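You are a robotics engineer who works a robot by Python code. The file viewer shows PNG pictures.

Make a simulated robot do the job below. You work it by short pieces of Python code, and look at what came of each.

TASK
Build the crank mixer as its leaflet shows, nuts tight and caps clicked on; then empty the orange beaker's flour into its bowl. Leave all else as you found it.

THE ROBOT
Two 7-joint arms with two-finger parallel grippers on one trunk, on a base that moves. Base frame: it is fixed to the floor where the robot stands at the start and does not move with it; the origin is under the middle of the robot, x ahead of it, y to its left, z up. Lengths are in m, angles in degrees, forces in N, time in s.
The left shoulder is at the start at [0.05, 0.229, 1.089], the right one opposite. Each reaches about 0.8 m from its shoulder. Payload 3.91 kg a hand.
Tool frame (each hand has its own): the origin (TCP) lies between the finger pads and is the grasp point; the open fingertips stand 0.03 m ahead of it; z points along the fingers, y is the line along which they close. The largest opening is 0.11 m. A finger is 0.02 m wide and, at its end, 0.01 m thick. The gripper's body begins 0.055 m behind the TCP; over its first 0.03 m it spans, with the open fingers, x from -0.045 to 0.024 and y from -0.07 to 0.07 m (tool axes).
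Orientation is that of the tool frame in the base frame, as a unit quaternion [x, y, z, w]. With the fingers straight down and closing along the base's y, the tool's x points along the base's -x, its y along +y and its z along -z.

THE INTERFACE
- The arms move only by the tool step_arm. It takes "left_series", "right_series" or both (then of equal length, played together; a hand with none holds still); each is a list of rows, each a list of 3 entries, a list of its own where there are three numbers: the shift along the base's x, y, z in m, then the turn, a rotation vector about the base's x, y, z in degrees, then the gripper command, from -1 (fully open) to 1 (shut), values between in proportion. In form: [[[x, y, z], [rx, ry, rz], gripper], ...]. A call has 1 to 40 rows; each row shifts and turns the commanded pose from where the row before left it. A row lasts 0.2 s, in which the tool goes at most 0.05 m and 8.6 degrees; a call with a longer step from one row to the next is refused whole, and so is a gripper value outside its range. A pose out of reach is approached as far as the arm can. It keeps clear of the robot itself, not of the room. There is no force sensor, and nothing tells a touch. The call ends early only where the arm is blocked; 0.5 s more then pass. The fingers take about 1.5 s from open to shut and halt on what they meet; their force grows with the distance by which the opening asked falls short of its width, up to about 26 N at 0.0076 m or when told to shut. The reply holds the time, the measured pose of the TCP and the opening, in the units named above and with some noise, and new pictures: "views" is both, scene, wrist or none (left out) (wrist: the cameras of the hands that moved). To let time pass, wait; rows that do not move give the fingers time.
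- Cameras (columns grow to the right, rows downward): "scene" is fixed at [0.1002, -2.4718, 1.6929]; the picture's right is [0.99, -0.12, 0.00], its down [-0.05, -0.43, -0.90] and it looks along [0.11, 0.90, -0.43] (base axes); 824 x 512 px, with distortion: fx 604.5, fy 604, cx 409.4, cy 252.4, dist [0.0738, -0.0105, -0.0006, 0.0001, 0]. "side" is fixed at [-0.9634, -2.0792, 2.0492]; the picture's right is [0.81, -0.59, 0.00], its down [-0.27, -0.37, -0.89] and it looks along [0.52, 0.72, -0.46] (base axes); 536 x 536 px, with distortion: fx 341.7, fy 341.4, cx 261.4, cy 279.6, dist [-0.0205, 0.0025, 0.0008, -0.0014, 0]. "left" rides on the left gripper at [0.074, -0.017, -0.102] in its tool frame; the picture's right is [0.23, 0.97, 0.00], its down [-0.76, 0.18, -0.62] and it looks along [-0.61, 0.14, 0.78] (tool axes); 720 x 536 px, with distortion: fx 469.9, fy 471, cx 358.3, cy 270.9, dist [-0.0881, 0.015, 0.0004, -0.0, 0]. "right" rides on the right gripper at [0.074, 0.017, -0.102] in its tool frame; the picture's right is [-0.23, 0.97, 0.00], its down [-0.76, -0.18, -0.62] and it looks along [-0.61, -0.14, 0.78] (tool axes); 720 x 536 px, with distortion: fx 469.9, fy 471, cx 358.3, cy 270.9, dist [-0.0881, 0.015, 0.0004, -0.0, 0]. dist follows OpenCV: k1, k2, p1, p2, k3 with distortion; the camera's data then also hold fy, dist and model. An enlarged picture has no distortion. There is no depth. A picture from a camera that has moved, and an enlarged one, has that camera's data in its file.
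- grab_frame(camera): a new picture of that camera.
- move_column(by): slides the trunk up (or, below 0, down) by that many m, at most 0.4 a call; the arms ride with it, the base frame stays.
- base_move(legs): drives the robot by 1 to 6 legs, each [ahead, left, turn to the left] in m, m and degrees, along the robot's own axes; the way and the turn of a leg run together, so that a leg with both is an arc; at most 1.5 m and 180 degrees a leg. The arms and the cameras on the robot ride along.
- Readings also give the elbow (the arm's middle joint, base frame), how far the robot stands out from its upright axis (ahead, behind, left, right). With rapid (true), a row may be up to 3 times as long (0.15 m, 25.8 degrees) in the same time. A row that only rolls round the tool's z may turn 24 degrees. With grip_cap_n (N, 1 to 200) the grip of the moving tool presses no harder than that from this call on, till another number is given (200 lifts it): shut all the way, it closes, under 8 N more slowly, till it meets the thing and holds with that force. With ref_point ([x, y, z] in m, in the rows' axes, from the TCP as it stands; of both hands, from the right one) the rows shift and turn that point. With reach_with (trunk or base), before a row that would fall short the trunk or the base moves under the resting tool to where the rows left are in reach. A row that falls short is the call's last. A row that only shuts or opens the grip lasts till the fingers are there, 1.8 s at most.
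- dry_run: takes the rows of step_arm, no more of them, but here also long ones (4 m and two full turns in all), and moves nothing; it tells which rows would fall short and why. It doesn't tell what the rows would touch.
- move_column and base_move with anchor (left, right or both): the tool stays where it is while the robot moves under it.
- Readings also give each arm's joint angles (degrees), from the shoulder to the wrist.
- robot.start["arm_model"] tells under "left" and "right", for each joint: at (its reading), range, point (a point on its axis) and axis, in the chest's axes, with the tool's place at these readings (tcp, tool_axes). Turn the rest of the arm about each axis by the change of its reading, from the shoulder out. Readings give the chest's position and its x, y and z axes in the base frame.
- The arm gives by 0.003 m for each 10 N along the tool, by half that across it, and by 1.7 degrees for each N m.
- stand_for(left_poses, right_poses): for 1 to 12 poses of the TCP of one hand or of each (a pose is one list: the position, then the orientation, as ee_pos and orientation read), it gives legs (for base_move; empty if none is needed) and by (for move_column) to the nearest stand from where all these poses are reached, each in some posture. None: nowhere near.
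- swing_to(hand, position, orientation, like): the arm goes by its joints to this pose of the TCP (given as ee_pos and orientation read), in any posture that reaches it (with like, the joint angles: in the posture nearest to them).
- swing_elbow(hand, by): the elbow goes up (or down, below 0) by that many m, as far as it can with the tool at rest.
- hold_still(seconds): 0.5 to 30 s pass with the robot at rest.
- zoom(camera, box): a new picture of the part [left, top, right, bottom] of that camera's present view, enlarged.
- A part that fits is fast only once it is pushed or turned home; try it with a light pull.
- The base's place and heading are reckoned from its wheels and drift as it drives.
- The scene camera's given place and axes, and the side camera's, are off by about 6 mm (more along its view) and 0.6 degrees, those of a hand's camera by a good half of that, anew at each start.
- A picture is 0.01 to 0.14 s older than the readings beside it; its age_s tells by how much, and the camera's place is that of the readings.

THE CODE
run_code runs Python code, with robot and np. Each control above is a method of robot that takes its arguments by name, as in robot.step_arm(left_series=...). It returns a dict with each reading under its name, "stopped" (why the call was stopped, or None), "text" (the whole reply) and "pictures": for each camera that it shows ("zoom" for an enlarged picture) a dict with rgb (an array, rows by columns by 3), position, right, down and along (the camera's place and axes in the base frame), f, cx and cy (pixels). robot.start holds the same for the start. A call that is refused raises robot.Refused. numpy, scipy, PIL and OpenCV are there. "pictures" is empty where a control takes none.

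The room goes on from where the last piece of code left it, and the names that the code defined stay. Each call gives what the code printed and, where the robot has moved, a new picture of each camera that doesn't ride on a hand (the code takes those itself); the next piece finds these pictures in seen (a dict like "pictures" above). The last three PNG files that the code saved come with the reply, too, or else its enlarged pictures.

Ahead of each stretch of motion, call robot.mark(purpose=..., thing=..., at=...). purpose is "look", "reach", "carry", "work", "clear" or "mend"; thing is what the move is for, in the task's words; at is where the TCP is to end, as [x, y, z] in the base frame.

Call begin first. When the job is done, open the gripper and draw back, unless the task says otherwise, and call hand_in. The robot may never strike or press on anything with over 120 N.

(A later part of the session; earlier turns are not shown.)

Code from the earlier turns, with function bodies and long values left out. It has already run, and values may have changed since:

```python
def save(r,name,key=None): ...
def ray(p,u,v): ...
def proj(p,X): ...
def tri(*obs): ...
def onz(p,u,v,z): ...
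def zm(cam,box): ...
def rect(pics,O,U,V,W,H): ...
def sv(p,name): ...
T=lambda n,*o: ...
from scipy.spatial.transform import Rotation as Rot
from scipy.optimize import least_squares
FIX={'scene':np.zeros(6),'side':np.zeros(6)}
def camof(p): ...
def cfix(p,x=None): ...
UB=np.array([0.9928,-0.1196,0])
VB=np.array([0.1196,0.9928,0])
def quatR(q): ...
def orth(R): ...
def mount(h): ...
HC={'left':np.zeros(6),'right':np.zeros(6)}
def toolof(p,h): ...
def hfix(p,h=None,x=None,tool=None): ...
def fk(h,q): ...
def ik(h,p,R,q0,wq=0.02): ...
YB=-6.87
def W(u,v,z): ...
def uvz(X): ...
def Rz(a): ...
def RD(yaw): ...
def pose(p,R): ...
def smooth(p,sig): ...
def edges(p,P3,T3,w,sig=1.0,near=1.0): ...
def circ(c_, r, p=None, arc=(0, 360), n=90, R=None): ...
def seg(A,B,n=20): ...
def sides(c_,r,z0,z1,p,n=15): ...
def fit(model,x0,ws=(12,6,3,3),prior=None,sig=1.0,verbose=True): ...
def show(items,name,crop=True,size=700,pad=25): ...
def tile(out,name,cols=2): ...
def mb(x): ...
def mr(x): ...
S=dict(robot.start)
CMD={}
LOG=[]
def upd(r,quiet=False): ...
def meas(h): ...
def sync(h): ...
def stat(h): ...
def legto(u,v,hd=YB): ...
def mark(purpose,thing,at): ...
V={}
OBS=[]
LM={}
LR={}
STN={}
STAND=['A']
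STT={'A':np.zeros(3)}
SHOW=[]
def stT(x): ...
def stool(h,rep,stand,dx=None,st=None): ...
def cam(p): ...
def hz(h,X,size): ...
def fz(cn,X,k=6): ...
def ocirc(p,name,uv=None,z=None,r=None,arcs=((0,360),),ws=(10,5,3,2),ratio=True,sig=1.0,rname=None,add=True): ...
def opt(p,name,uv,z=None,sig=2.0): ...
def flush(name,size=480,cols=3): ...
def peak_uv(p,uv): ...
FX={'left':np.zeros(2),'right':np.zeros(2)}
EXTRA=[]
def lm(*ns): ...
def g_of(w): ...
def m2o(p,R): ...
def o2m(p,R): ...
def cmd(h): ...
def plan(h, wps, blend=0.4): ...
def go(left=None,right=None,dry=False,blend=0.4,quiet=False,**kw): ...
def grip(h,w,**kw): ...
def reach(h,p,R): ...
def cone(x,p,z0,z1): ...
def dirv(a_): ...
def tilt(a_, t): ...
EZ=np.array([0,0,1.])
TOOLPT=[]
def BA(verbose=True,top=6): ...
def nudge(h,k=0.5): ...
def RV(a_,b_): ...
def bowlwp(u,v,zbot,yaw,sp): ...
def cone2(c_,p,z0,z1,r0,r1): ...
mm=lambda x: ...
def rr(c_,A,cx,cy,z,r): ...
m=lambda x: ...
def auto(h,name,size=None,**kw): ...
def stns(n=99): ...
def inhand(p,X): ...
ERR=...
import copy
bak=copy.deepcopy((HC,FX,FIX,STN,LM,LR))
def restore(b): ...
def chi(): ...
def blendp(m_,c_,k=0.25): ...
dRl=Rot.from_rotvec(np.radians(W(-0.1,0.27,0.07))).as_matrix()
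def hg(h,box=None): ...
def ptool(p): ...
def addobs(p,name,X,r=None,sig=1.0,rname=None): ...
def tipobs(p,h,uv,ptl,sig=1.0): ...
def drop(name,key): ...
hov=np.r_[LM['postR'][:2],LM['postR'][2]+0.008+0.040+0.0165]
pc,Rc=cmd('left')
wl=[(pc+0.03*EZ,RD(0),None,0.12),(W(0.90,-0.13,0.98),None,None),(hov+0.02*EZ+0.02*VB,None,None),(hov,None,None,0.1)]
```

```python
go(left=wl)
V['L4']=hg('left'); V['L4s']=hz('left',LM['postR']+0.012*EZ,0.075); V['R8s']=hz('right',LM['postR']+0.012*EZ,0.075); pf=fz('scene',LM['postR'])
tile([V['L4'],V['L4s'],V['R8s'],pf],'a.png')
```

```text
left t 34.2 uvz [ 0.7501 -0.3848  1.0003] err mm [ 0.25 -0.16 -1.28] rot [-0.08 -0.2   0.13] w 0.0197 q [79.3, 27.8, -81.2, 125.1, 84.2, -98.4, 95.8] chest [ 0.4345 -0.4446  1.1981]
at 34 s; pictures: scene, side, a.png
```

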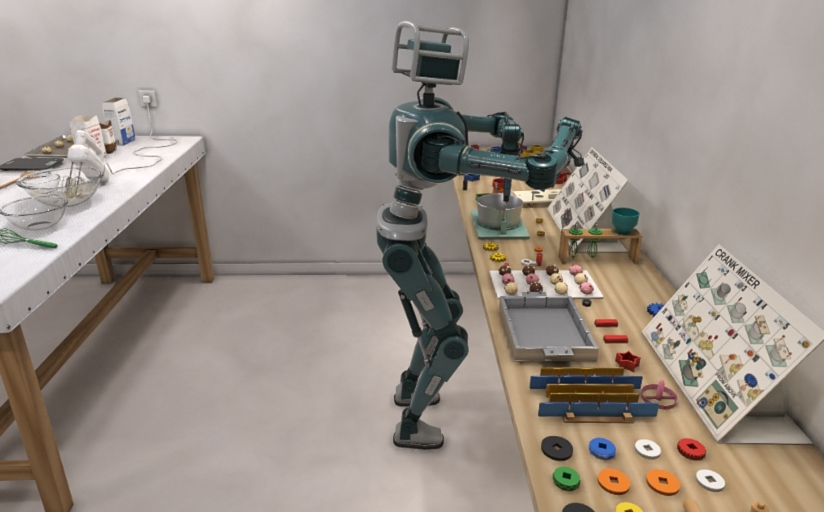

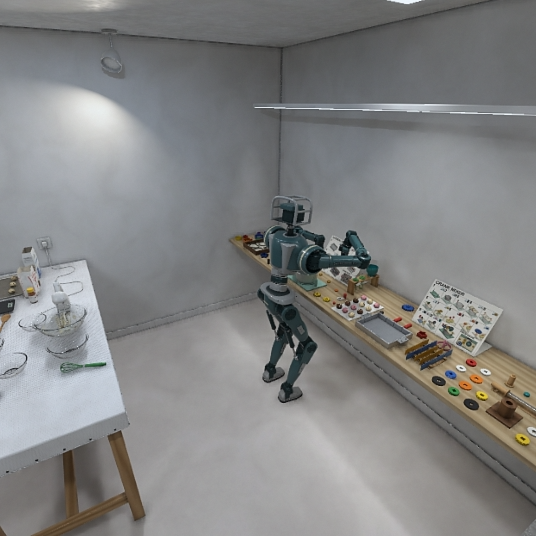

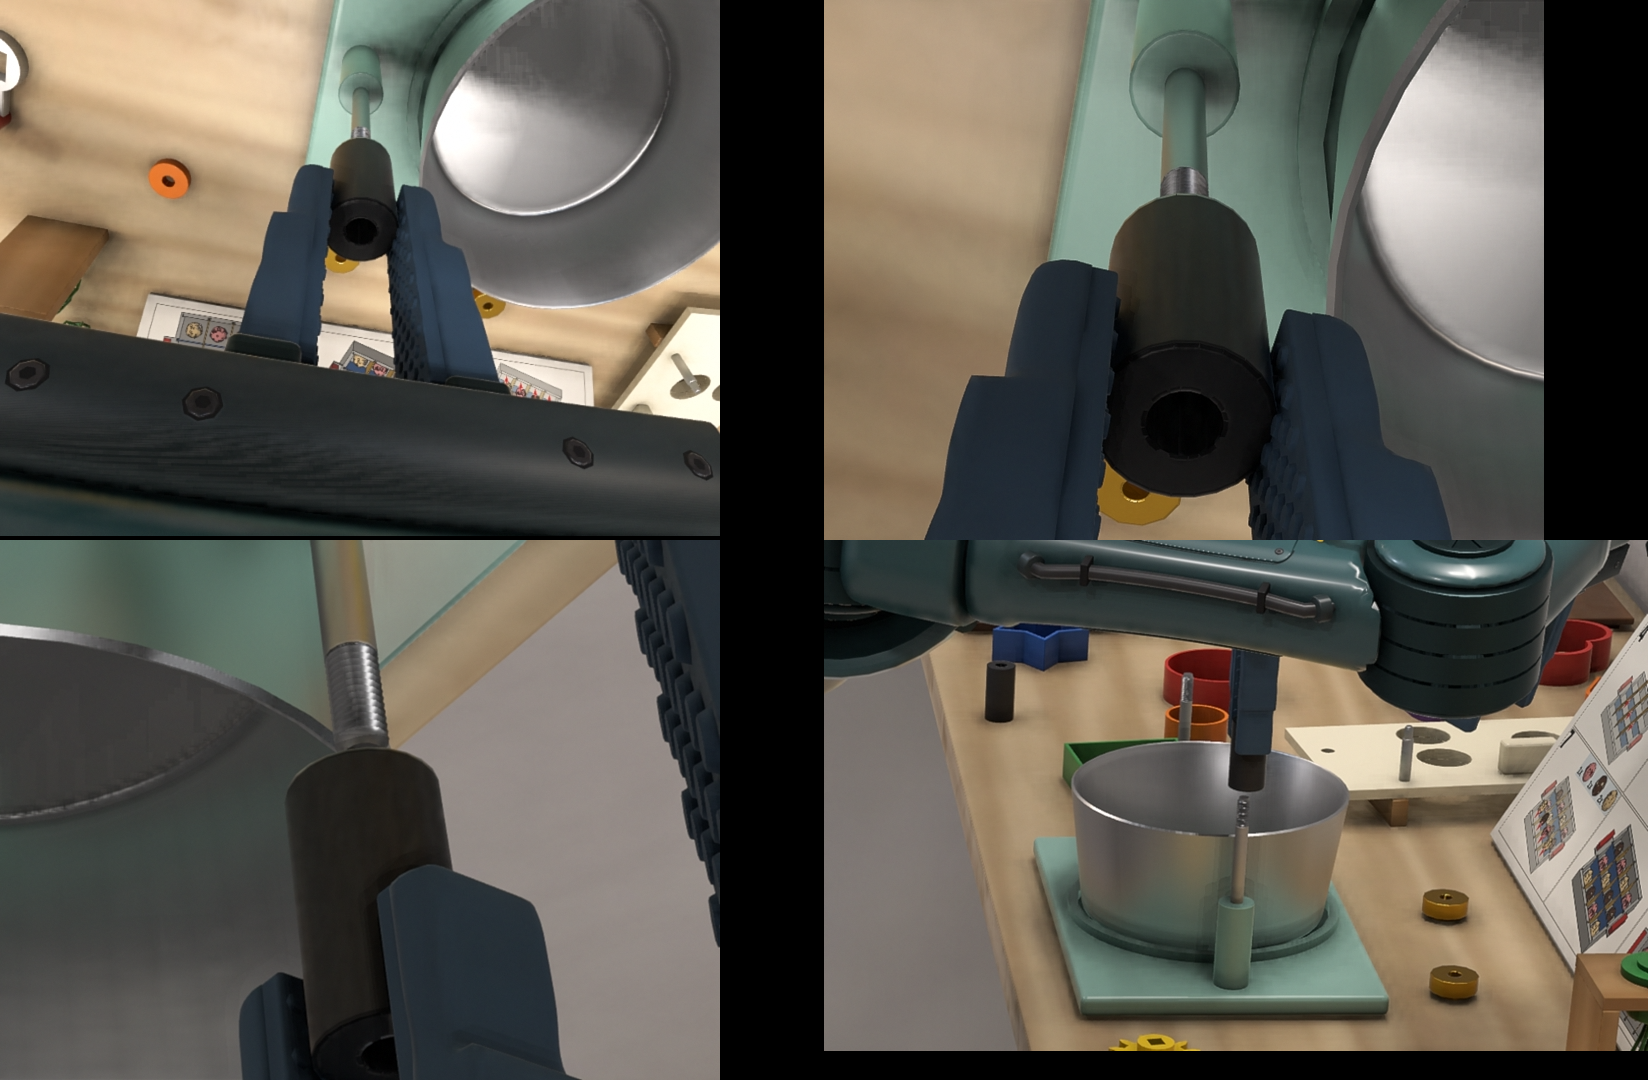

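```python
def lat(p,X,r,z0,z1,ws=(10,5,3,2),slope=False,c_=None):
    c_=c_ or cam(p); d=(np.asarray(X)-c_['position'])[:2]; d/=np.linalg.norm(d); n=np.array([-d[1],d[0],0]); X=np.r_[X[:2],0]
    m=lambda x:[(c_,sides(X+x[0]*n,x[1],z0,z1,c_,25))]
    x=fit(m,[0,r],ws=ws,prior=[.01,.0005],verbose=False); SHOW.extend(m(x)); return x[0],n,x[1],c_
def rel(items,X):
    A=[];B=[]
    for p,(r1,a0,a1),(r2,b0,b1),wt in items:
        ws=(10,5,3,2) if 'hand' in p else (4,3,2)
        s1,n,ra,c_=lat(p,X,r1,a0,a1,ws); s2,n,rb,_=lat(p,X,r2,b0,b1,ws,c_=c_)
        print(p.get('hand','fix'),'n',uvz(n)[:2],'held %.2f target %.2f diff %.2f  r %.2f %.2f'%(s1*1e3,s2*1e3,(s1-s2)*1e3,ra*1e3,rb*1e3)); A.append(n[:2]*wt);B.append((s1-s2)*wt)
    d=np.linalg.lstsq(np.array(A),np.array(B),rcond=None)[0]; print('held - target (u,v) mm',uvz(np.r_[d,0])[:2]*1e3); return np.r_[d,0]
d=rel([(V['L4s'],(.011,.946,.955),(.004,.885,.918),1),(V['R8s'],(.011,.947,.963),(.004,.895,.915),1),(pf,(.011,.946,.960),(.004,.88,.915),.5)],LM['postR'])
auto('left','washer',ws=(14,6,3,2)); auto('left','shR',arcs=((-140,140),),ws=(10,5,3,2))
flush('a.png',400,3)
```

```text
left n [-0.2398  0.9708] held -0.16 target -0.08 diff -0.08  r 10.92 3.96
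right n [-0.731  -0.6824] held -0.01 target 0.78 diff -0.79  r 10.88 3.96
fix n [-0.9857  0.1686] held -1.06 target -0.38 diff -0.68  r 10.47 4.07
held - target (u,v) mm [0.8734 0.1651]
washer uvz [ 0.8567 -0.4973  0.8077] r 0.01382 med 0.29 n 90
shR uvz [ 0.7494 -0.3845  0.8692] r 0.01074 med 0.64 n 52
at 34 s; pictures: a.png
```

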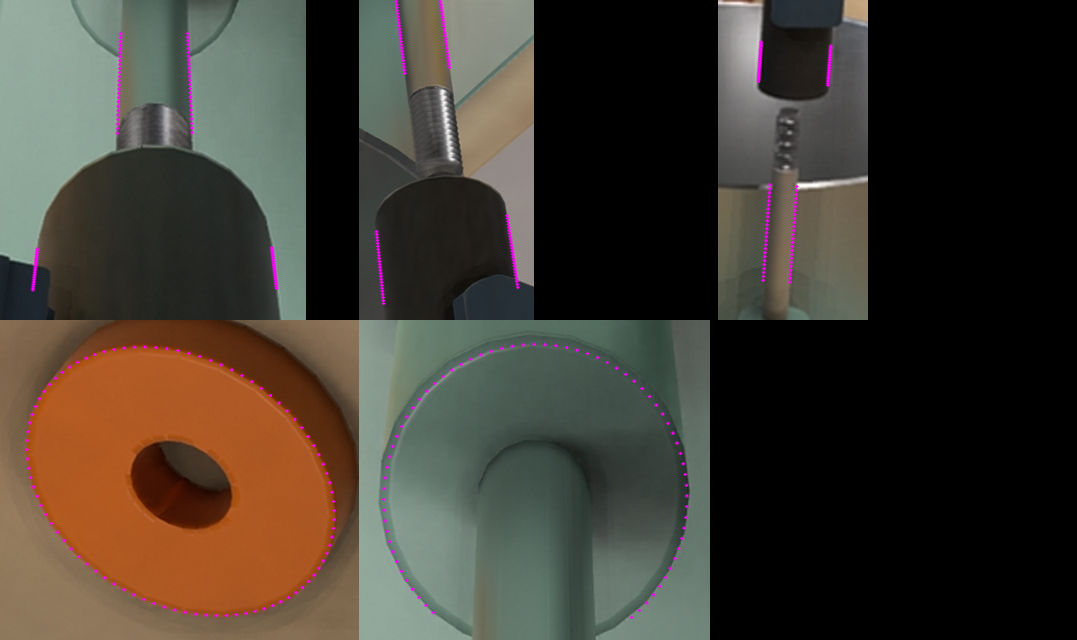

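```python
drop('shR',('left',len(LOG)))
pc,Rc=cmd('left'); p1=pc-d
go(left=[(p1-0.004*EZ,None,None,0.02),(p1-0.016*EZ,None,None,0.035),(np.r_[p1[:2],0.932],None,None,0.08),(np.r_[p1[:2],0.9248],None,None,0.03)],blend=0.3)
V['R9s']=hz('right',LM['shR']+0.02*EZ,0.075); pf=fz('scene',LM['postR']); tile([V['R9s'],pf],'a.png')
```

```text
left t 36.2 uvz [ 0.7503 -0.385   0.9267] err mm [ 1.26 -0.28  1.91] rot [-0.04 -0.25  0.01] w 0.0197 q [71.4, 28.4, -88.6, 122.9, 72.0, -92.5, 93.4] chest [ 0.4341 -0.4446  1.1983]
at 36 s; pictures: scene, side, a.png
```

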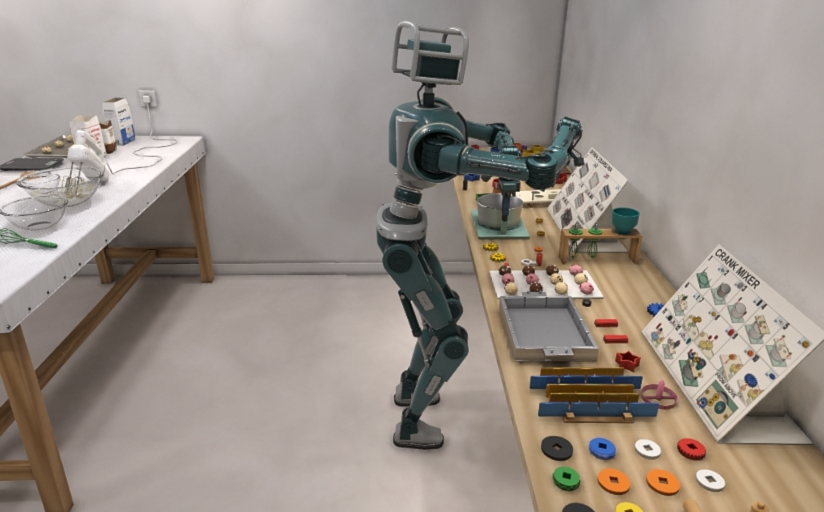

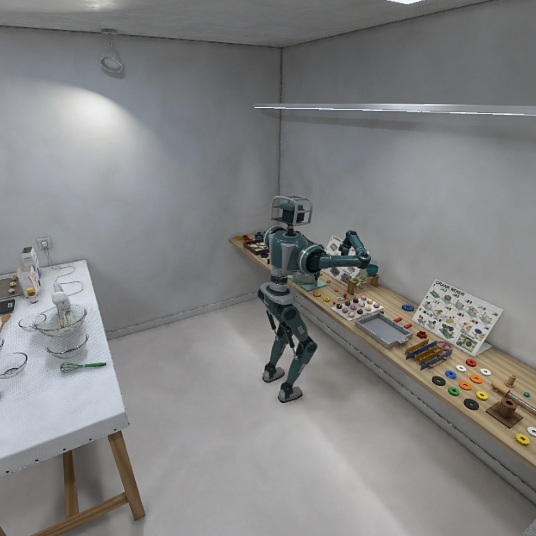

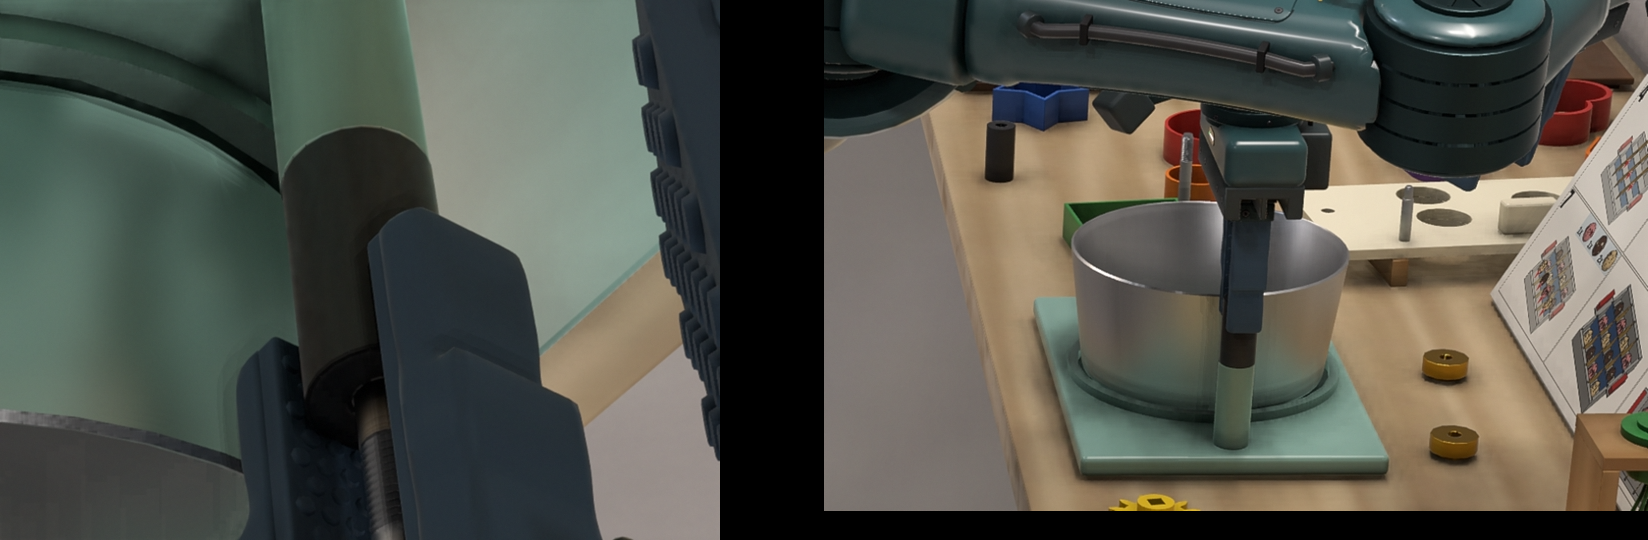

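```python
pc,Rc=cmd('left')
mark('clear','spacer',pc+0.07*EZ)
grip('left',0.028)
mark('reach','spacer',LM['sp1']+0.016*EZ)
wl=[(pc+0.065*EZ,None,0.028,0.15),(W(0.72,-0.15,1.02),None,0.036),(W(0.665,0.12,0.96),None,None),(LM['sp1']+0.06*EZ,RD(0),0.036,0.15)]
go(left=wl)
V['L5']=hg('left'); V['L5s']=hz('left',LM['sp1'],0.05); tile([V['L5'],V['L5s']],'a.png'); print(proj(cam(V['L5s']),LM['sp1']))
```

```text
left t 36.8 uvz [ 0.75   -0.3858  0.9249] err mm [ 0.98 -1.08  0.07] rot [ 0.03 -0.2   0.03] w 0.0276 q [71.2, 28.3, -88.8, 122.7, 71.8, -92.4, 93.4] chest [ 0.4345 -0.4446  1.198 ]
left t 41.0 uvz [0.6548 0.1617 0.8993] err mm [ 0.51 -2.32 -1.95] rot [-0.03 -0.08 -0.02] w 0.0358 q [68.9, 110.0, -96.3, 98.6, 93.6, -63.1, -13.2] chest [ 0.4345 -0.4444  1.194 ]
[361.501  278.3445]
at 41 s; pictures: scene, side, a.png
```

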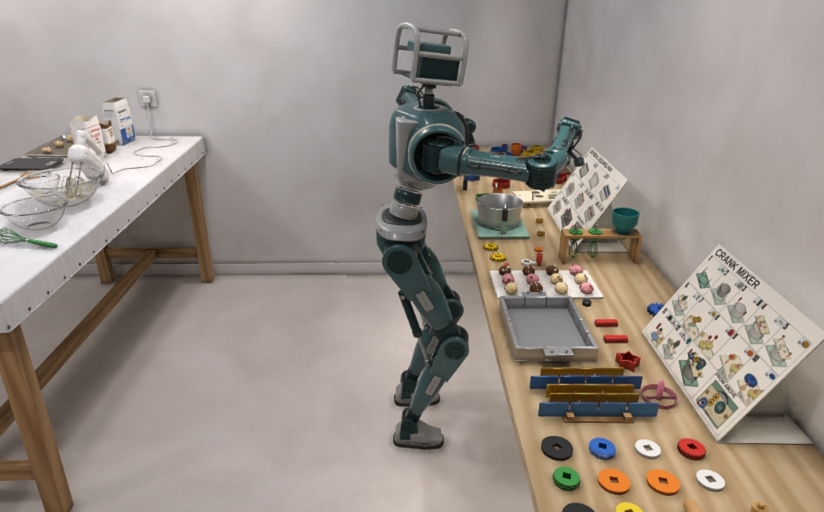

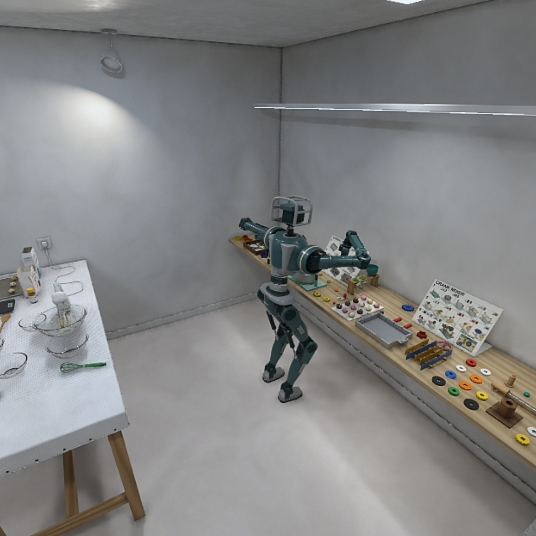

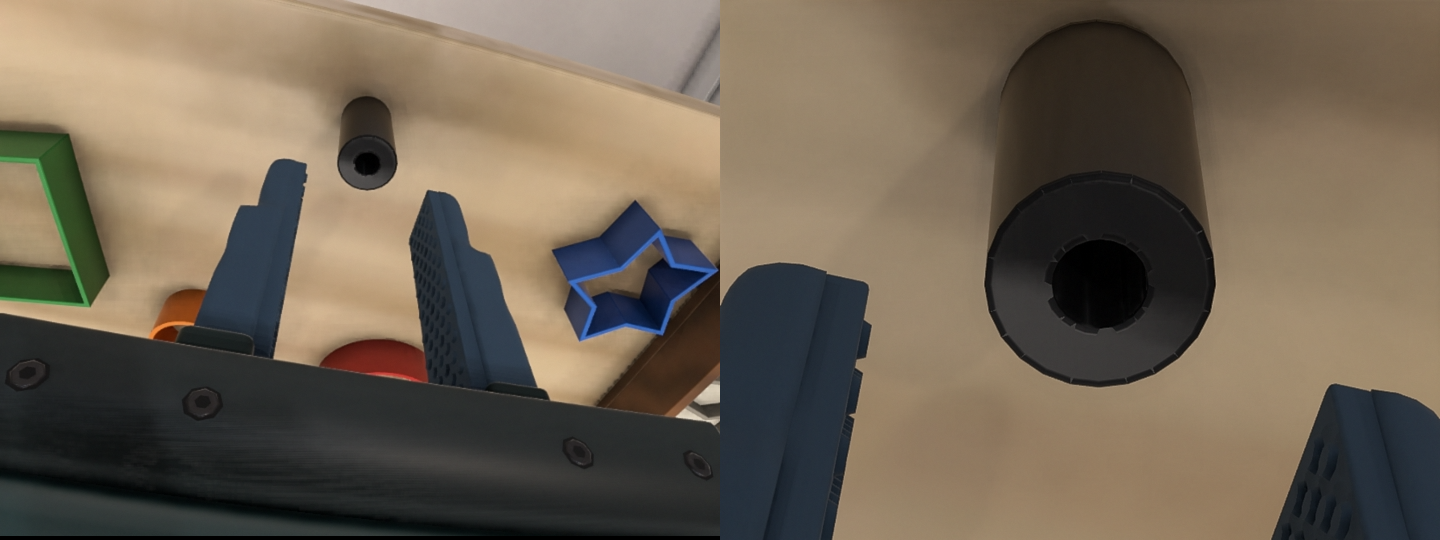

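```python
def c3d(p,X,r,rtrue):
    o=cam(p)['position']; return o+(X-o)*rtrue/r
X,r_=ocirc(V['L5s'],'sp1',uv=(380,279),r=0.011,rname='sp',arcs=((65,295),),ws=(6,3,2)); X=c3d(V['L5s'],X,r_,LR['sp']); e=inhand(V['L5s'],X); print(e)
pc,Rc=cmd('left'); pt,Rt=ptool(V['L5s'])
tgt=pc+Rt@(e-[0,0,0.0163])
go(left=[(tgt,RD(0),0.034,0.08)])
p=hz('left',X,0.035); X2,r_=ocirc(p,'sp1',uv=proj(cam(p),X+(pc-pt)),z=X[2],r=0.011,rname='sp',arcs=((65,295),),ws=(14,6,3,2)); print(inhand(p,c3d(p,X2,r_,LR['sp']))); flush('a.png')
```

```text
sp1 uvz [0.6544 0.1658 0.8412] r 0.01094 med 0.24 n 57
[-0.0002  0.0024  0.0599]
left t 42.4 uvz [0.6551 0.1645 0.8575] err mm [ 0.6  -1.96 -0.18] rot [ 0.05 -0.14  0.08] w 0.0339 q [66.7, 105.6, -102.0, 94.3, 94.3, -55.1, -13.7] chest [ 0.4345 -0.4445  1.1939]
sp1 uvz [0.6559 0.1641 0.8409] r 0.01052 med 0.69 n 44
[-0.0043 -0.0012  0.0215]
at 42 s; pictures: scene, side, a.png
```

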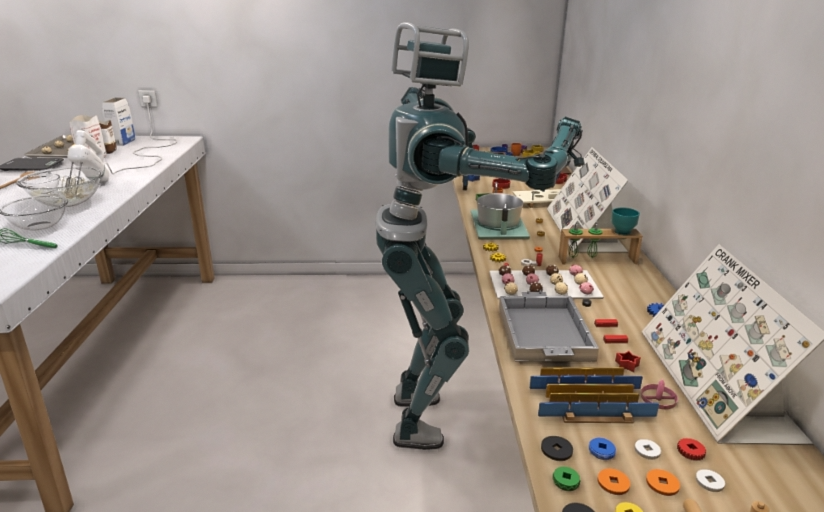

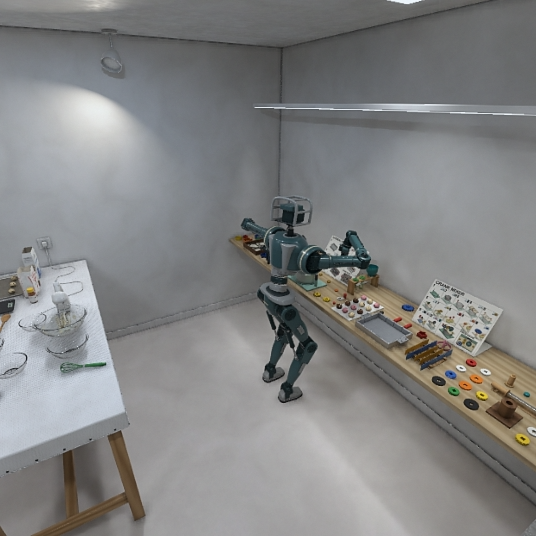

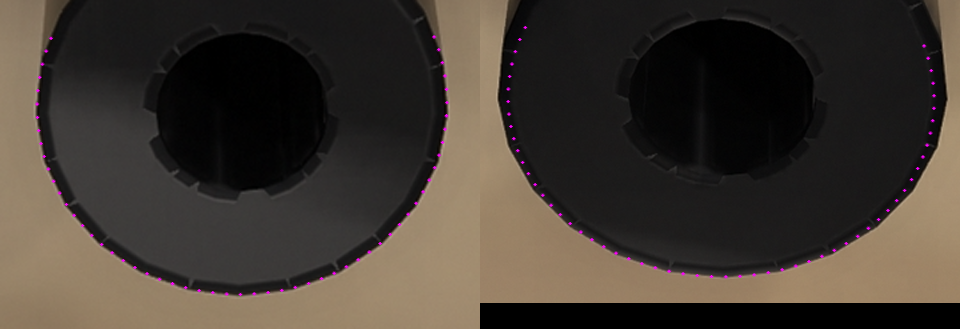

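```python
def fit(model,x0,ws=(12,6,3,3),prior=None,sig=1.0,verbose=True):
    x=np.array(x0,float); x0=x.copy()
    for w in (ws[0],)*2+tuple(ws):
        E=[edges(p,P,Tn,w,sig) for p,(P,Tn) in model(x)]
        def f(x):
            r=[((proj(p,P)-e)*n).sum(1)[ok] for (p,(P,Tn)),(e,n,ok,g) in zip(model(x),E)]
            if prior is not None: r.append((x-x0)/np.array(prior))
            return np.concatenate(r)
        if len(f(x))<len(x)+3: raise ValueError('too few edges')
        s=least_squares(f,x,loss='soft_l1' if w>=5 else 'cauchy',f_scale=max(0.7,w/4),x_scale='jac'); x=s.x
    fit.E=E
    if verbose: print('fit med px %.2f inl %.2f n %d'%(np.median(abs(s.fun)),np.mean(abs(s.fun)<1),len(s.fun)))
    return x
X2,r_=ocirc(p,'sp1',uv=proj(cam(p),X2),z=X[2],r=0.011,rname='sp',arcs=((65,295),),ws=(14,6,3,2)); print(inhand(p,c3d(p,X2,r_,LR['sp']))); flush('a.png')
```

```text
sp1 uvz [0.6553 0.164  0.8409] r 0.01104 med 0.35 n 57
[-0.0001 -0.002   0.016 ]
at 42 s; pictures: a.png
```

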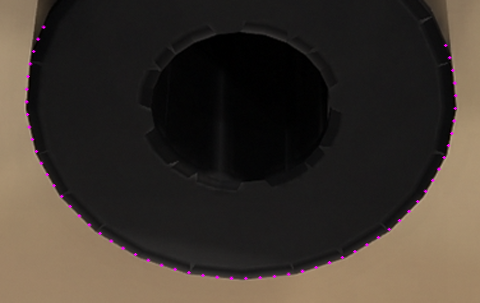

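```python
drop('sp1',('left',len(LOG)))
pc,Rc=cmd('left')
go(left=[(pc+Rc@[0,-0.0018,0],None,0.026,0.02)],blend=0.1,quiet=True); grip('left',0.0)
pc,Rc=cmd('left')
hov=np.r_[LM['postL'][:2],LM['postL'][2]+0.007+0.040+0.0165]
mark('carry','spacer',hov-0.075*EZ)
wl=[(pc+0.04*EZ,RD(0),None,0.12),(W(0.68,0.08,0.98),None,None),(hov+0.02*EZ+0.02*VB,None,None),(hov,None,None,0.1)]
go(left=wl)
V['L6']=hg('left'); V['L6s']=hz('left',LM['postL']+0.012*EZ,0.075); V['R9s']=hz('right',LM['postL']+0.012*EZ,0.075); pf=fz('scene',LM['postL'])
tile([V['L6'],V['L6s'],V['R9s'],pf],'a.png')
```

```text
left t 43.7 uvz [0.6547 0.1636 0.8575] err mm [ 0.18 -1.07 -0.2 ] rot [ 0.14 -0.11 -0.03] w 0.0203 q [66.7, 105.7, -101.9, 94.9, 94.0, -55.2, -13.3] chest [ 0.4345 -0.4444  1.1939]
left t 46.6 uvz [ 0.7476 -0.1504  0.999 ] err mm [ 0.37 -1.64 -1.58] rot [ 0.08 -0.1  -0.05] w 0.0203 q [73.6, 78.5, -74.5, 134.4, 87.2, -92.0, 54.9] chest [ 0.433  -0.4453  1.1984]
at 47 s; pictures: scene, side, a.png
```

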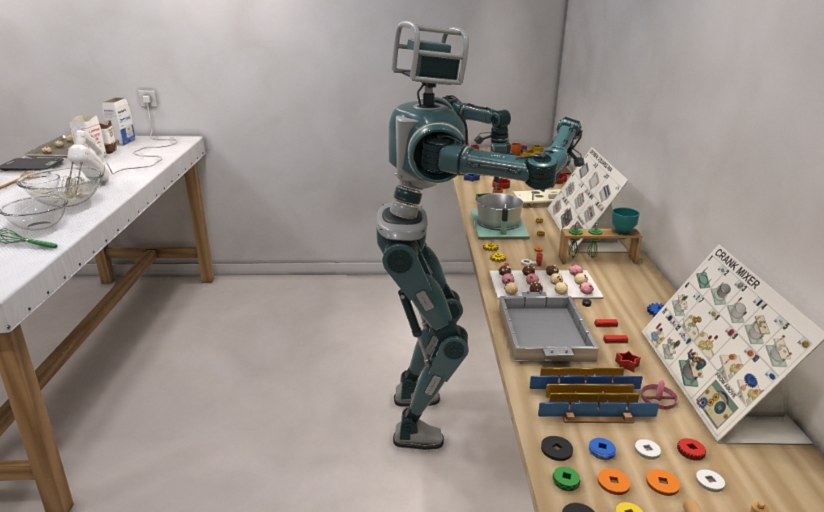

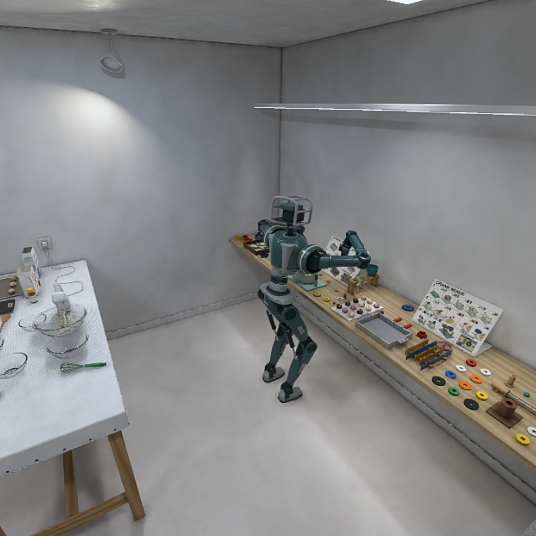

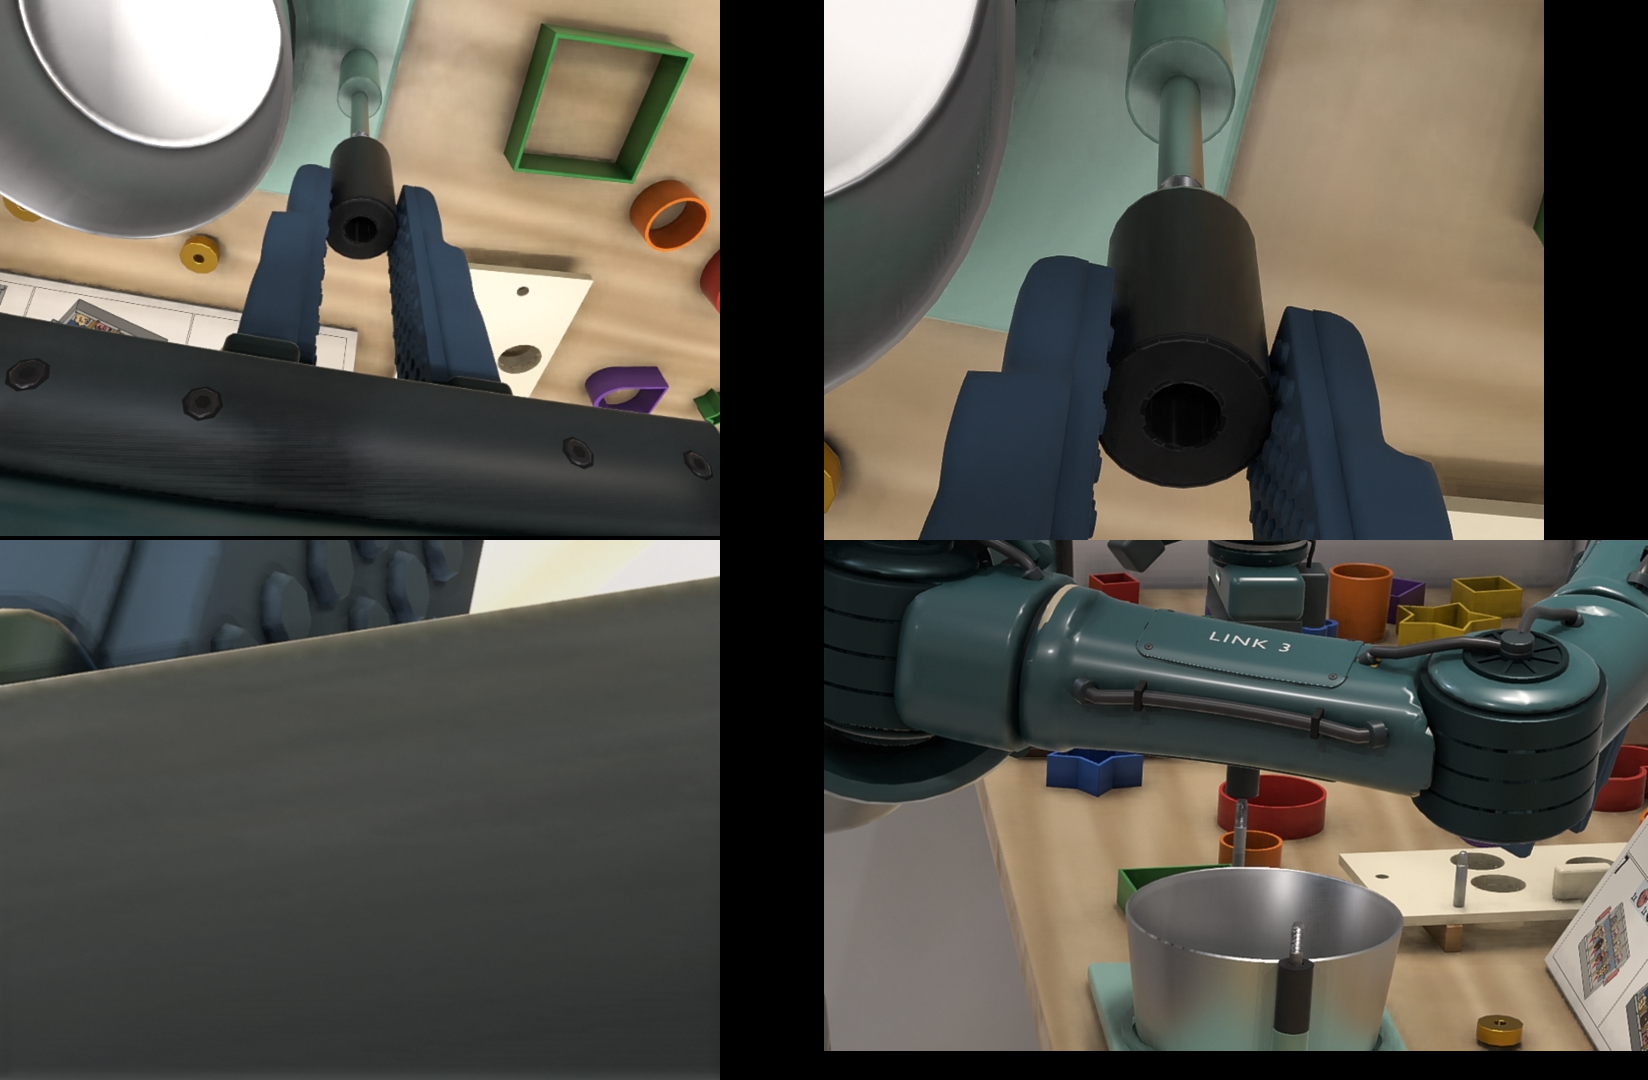

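```python
d=rel([(V['L6s'],(.011,.945,.954),(.004,.885,.915),1),(pf,(.011,.945,.958),(.004,.895,.925),1)],LM['postL'])
X,r_=auto('left','shL',r=0.0111,arcs=((-140,140),),ws=(10,5,3,2),sig=2); auto('left','dhL',ws=(14,6,3,2));auto('left','oc',ws=(8,5,3,2)); auto('left','dw1',ws=(14,6,3,2)) if False else None
pt,Rt=ptool(V['L6']); p=hz('left',pt+Rt@[0,0,0.016],0.035); X2,r_=ocirc(p,'tmp',uv=proj(cam(p),pt+Rt@[0.0005,0,0.016]),z=pt[2]-0.0162,r=0.011,arcs=((-50,50),(140,220)),ws=(8,5,3,2),add=False); print(inhand(p,X2))
V['L6n']=hz('left',LM['nut1'],.03); print(proj(cam(V['L6n']),LM['nut1']))
flush('a.png',400,3); sv(V['L6n'],'b.png')
```

```text
left n [-0.2447  0.9696] held -0.01 target -0.81 diff 0.80  r 10.29 3.89
fix n [-0.9886  0.1506] held -0.20 target -0.39 diff 0.19  r 10.94 4.22
held - target (u,v) mm [-0.0709  0.8033]
shL uvz [ 0.7485 -0.1493  0.8692] r 0.01073 med 0.69 n 55
dhL uvz [0.8754 0.0105 0.8273] r 0.00480 med 0.11 n 90
oc uvz [0.7922 0.0939 0.8281] r 0.02148 med 0.58 n 54
tmp uvz [ 0.7476 -0.1493  0.984 ] r 0.01110 med 0.29 n 45
[-0.0002 -0.0001  0.0162]
[369.1052 271.0801]
at 47 s; pictures: a.png, b.png
```

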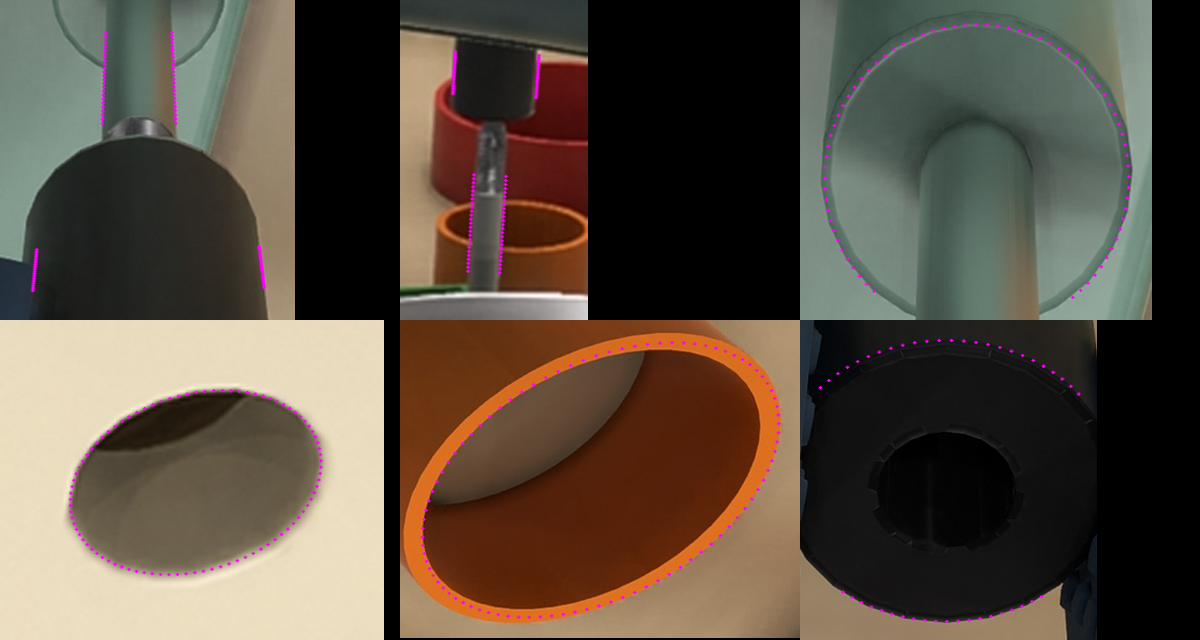

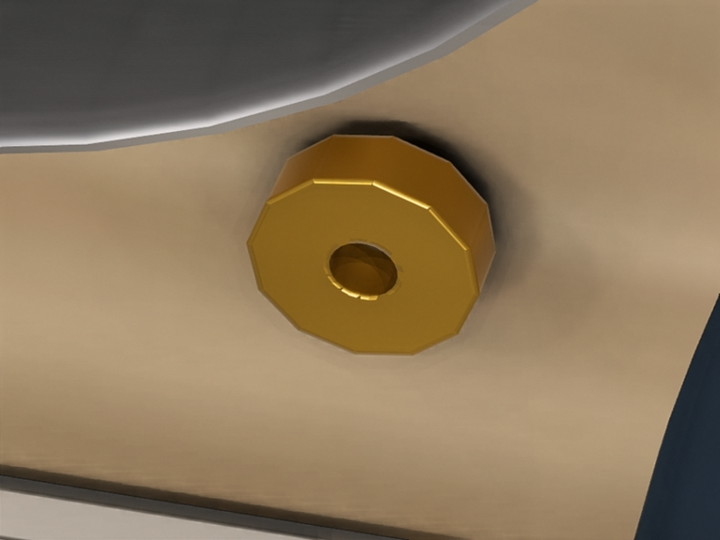

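```python
k_=('left',len(LOG)); drop('oc',k_); opt(V['L6n'],'nut1',(363.5,269))
for o in OBS:
    if o['key']==k_ and o['name']=='shL': o['ratio']=None
pc,Rc=cmd('left'); p1=pc-W(-0.00015,0.0002,0)
go(left=[(p1-0.004*EZ,None,None,0.02),(p1-0.016*EZ,None,None,0.035),(np.r_[p1[:2],0.932],None,None,0.08),(np.r_[p1[:2],0.9248],None,None,0.03)],blend=0.3)
V['L7s']=hz('left',LM['shL']+0.03*EZ,0.09); pf=fz('scene',LM['postL']); tile([V['L7s'],pf],'a.png')
```

```text
left t 48.6 uvz [ 0.7472 -0.1489  0.9283] err mm [-0.2   0.04  3.47] rot [ 0.26 -0.23  0.05] w 0.0201 q [64.0, 77.0, -80.4, 131.8, 74.9, -82.2, 54.9] chest [ 0.4326 -0.4449  1.1981]
at 49 s; pictures: scene, side, a.png
```

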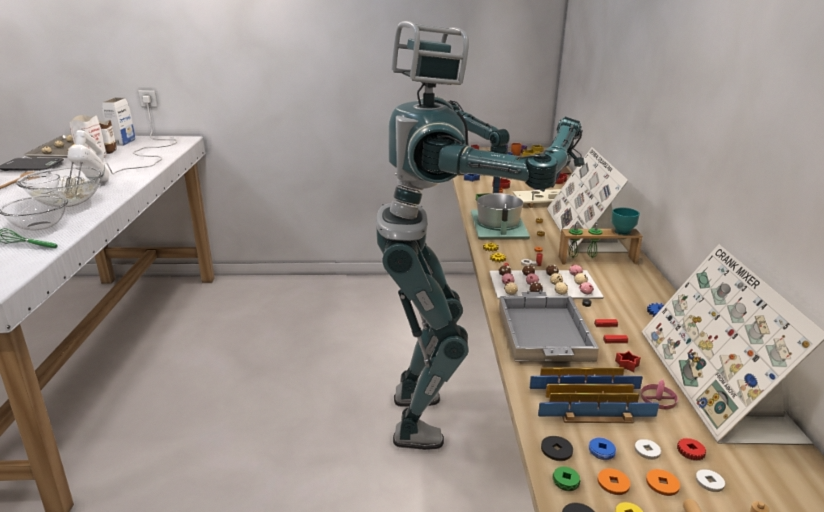

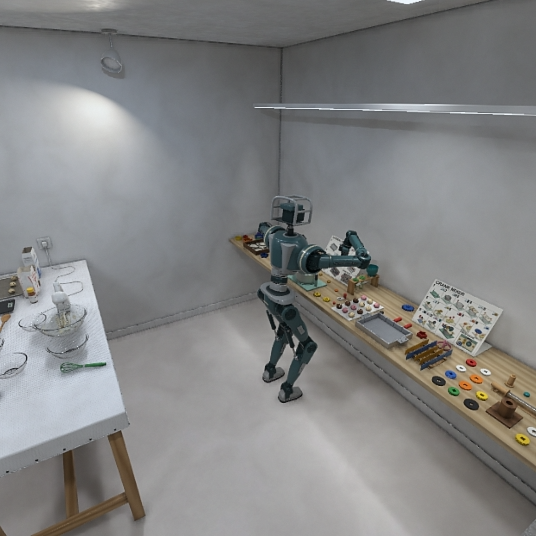

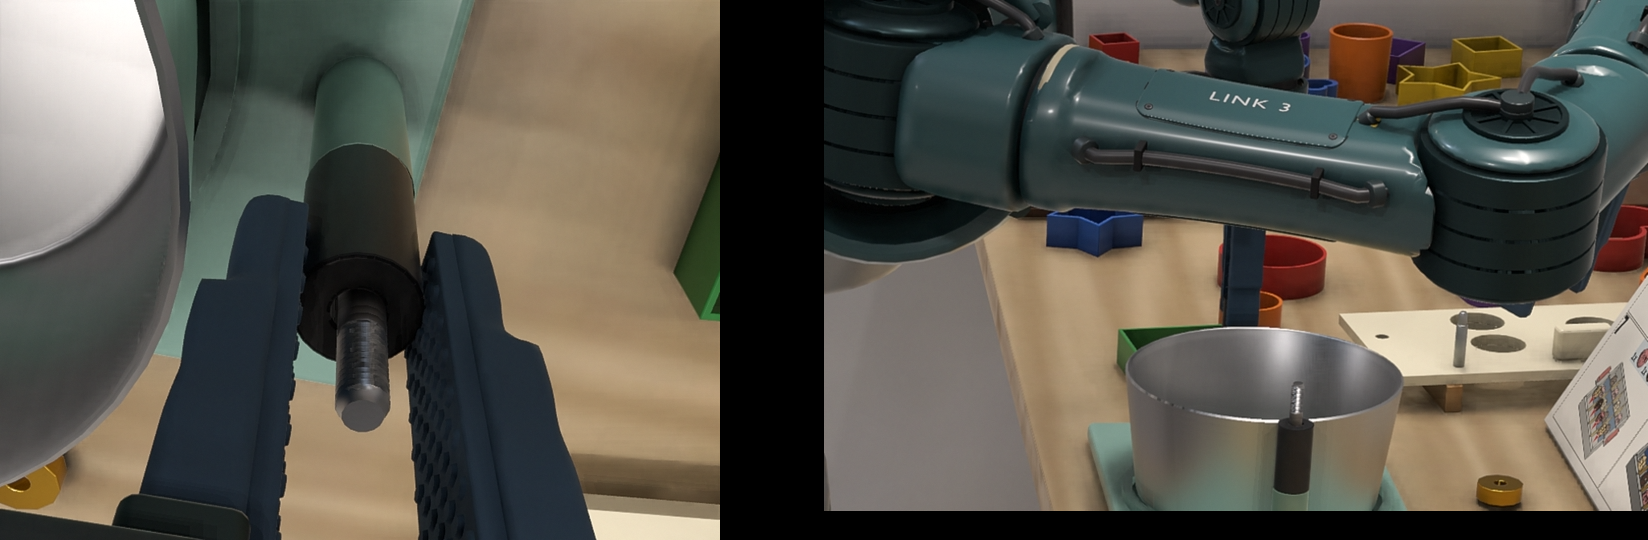

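```python
BA(2); lm('dhL','dhR','dw1','dw2','dhop','dpin','postL','postR')
def deckframe():
    o=(LM['dhL']+LM['dhR'])/2; e1=LM['dhR']-LM['dhL']; L=np.linalg.norm(e1); e1/=L; e1[2]=0; return o,np.stack([e1,np.cross(EZ,e1),EZ],1),L
od,Rd,L=deckframe(); print('hole spacing',L,'post spacing',np.linalg.norm(LM['postR']-LM['postL']))
DK={n:Rd.T@(LM[n]-od) for n in ('dhL','dhR','dw1','dw2','dhop','dpin')}
for n in DK: print(n,DK[n]*1000)
c1=cam(V['L0deck2'])
for hgt in (0.022,0.024,0.026):
    print(hgt,[Rd.T@(onz(c1,u,v,od[2]+hgt)-od)*1000 for u,v in ((162,152),(212,155),(203,268),(153,265))])
print('foot',[Rd.T@(onz(c1,u,v,od[2])-od)*1000 for u,v in ((167,100),(217,103))])
print('corners',[Rd.T@(onz(cam(V['L0deck1']),u,v,od[2])-od)*1000 for u,v in ((77,41),(661,109))],[Rd.T@(onz(c1,u,v,od[2])-od)*1000 for u,v in ((96,476),(519,512))])
yd=np.degrees(np.arctan2(Rd[:,0]@VB,Rd[:,0]@UB)); print(yd)
ph=od+Rd@[0.008,-0.058,0.034]; print(uvz(ph))
reach('left',ph,RD(yd)); reach('left',W(0.691,-0.275,0.99),RD(-89.4)); reach('left',W(0.691,-0.275,0.955),RD(-89.4))
```

```text
worst [(0.9, (('side', 0), 'postR')), (0.8, ('stn', ('right', 10))), (0.7, ('stn', ('right', 2))), (0.7, (('side', 0), 'c4')), (0.7, (('right', 2), 'sp2')), (0.7, (('right', 3), 'tip'))]
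left [-4.78  2.31 -4.68 -1.01 -1.87  4.29] sd [1.7  1.61 1.37 0.36 0.29 0.48]
right [-1.88  0.72 -3.92 -0.93  0.74 -0.8 ] sd [1.65 1.41 1.21 0.41 0.26 0.5 ]
dhL [0.8759 0.0118 0.8271] sd [0.45 0.43 0.67] r 0.00483
dhR [1.1107 0.0404 0.8271] sd [0.97 0.62 0.74] r 0.00478
dw1 [ 0.9564 -0.0028  0.8271] sd [0.52 0.42 0.68] r 0.01945
dw2 [0.9506 0.0453 0.8271] sd [0.56 0.5  0.71] r 0.01946
dhop [1.0325 0.0359 0.8271] sd [0.77 0.55 0.74] r 0.01942
dpin [ 0.9193 -0.0501  0.8673] sd [0.63 0.52 1.01] 
postL [ 0.7482 -0.1487  0.9372] sd [0.48 0.45 0.72] 
postR [ 0.75   -0.3847  0.9372] sd [0.46 0.61 0.68] 
hole spacing 0.23656097266863158 post spacing 0.23606089218846782
dhL [-118.2805   -0.       -0.0015]
dhR [118.2805  -0.       0.0015]
dw1 [-40.1841 -24.2071   0.0015]
dw2 [-40.1106  24.1689   0.0177]
dhop [40.0911  5.0117  0.0088]
dpin [-82.7105 -66.7716  40.1598]
0.022 [array([ -9.991 , -67.2453,  22.    ]), array([-10.57  , -54.5014,  22.    ]), array([ 27.4534, -54.1818,  22.    ]), array([ 28.0129, -67.558 ,  22.    ])]
0.024 [array([-11.4969, -67.1664,  24.    ]), array([-12.0729, -54.489 ,  24.    ]), array([ 25.752 , -54.1711,  24.    ]), array([ 26.3087, -67.4775,  24.    ])]
0.026 [array([-13.0028, -67.0875,  26.    ]), array([-13.5758, -54.4766,  26.    ]), array([ 24.0507, -54.1603,  26.    ]), array([ 24.6044, -67.3969,  26.    ])]
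foot [array([-10.697 , -67.7463,   0.    ]), array([-11.3166, -54.5575,   0.    ])]
corners [array([-135.0888,  -81.77  ,    0.    ]), array([-135.0953,   51.9009,    0.    ])] [array([135.0664, -81.6222,   0.    ]), array([135.3956,  52.3591,   0.    ])]
6.923892634809987
[ 1.0083 -0.0305  0.8611]
left [ 70.  40. -78.  46.  80. -78.  11.] err 0.0 wrist dist 0.578
left [ 73.  52. -78. 143.  85. -98.  -0.] err 8.5 wrist dist 0.232
left [ 71.  53. -85. 143.  76. -93.  -1.] err 4.8 wrist dist 0.232
at 49 s; pictures: none, as the robot has not moved
```

```python
pc,Rc=cmd('left')
mark('clear','spacer',pc+0.07*EZ)
grip('left',0.028)
go(left=[(pc+0.06*EZ,None,0.028,0.15),(pc+0.075*EZ+0.05*UB,None,0.04)],blend=0.3)
V['L8']=hg('left')
mark('reach','deck',od+Rd@[0.008,-0.061,0.034])
def drive(u,v,name,hd=YB,**kw):
    Rs,ts=stT(STT[STAND[0]]); t=Rs.T@(W(u,v,0)-ts); x,y,a_=S['robot x, y, heading']; da=hd-np.degrees(STT[STAND[0]][2])-a_
    if abs(da)<1.0: da=0.0
    d=Rz(-a_-da/2)@(t-[x,y,0]); r=upd(robot.base_move(legs=[[float(d[0]),float(d[1]),float(da)]],**kw))
    STT[name]=STT[STAND[0]].copy(); STAND[0]=name
    for h in ('left','right'): sync(h); stat(h)
    print(S['robot x, y, heading']); return r
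drive(0.43,-0.345,'B',anchor='right')
V['L9']=hg('left');V['R10']=hg('right'); tile([V['L9'],V['R10']],'a.png')
```

```text
left t 49.2 uvz [ 0.7482 -0.1506  0.9226] err mm [ 0.79 -1.62 -2.18] rot [ 0.17 -0.28 -0.02] w 0.0282 q [63.7, 76.9, -80.6, 131.7, 74.4, -81.9, 55.0] chest [ 0.4334 -0.4458  1.1989]
left t 50.7 uvz [ 0.7985 -0.1491  1.0005] err mm [ 1.04 -0.18  0.7 ] rot [ 0.14 -0.43 -0.09] w 0.0401 q [77.4, 71.5, -77.0, 124.0, 87.0, -93.0, 51.4] chest [ 0.4325 -0.4443  1.195 ]
left t 53.4 uvz [ 0.7957 -0.0477  0.9992] err mm [0. 0. 0.] rot [0. 0. 0.] w 0.0401 q [77.3, 71.6, -76.9, 123.9, 87.0, -93.0, 51.3] chest [ 0.4324 -0.3446  1.1955]
right t 53.4 uvz [ 0.8682 -0.501   1.059 ] err mm [0. 0. 0.] rot [0. 0. 0.] w 0.05 q [83.8, 42.1, -73.2, 98.9, 102.4, -100.6, -78.4] chest [ 0.4324 -0.3446  1.1955]
[0.3878, -0.3897, -6.6]
at 53 s; pictures: scene, side, a.png
```

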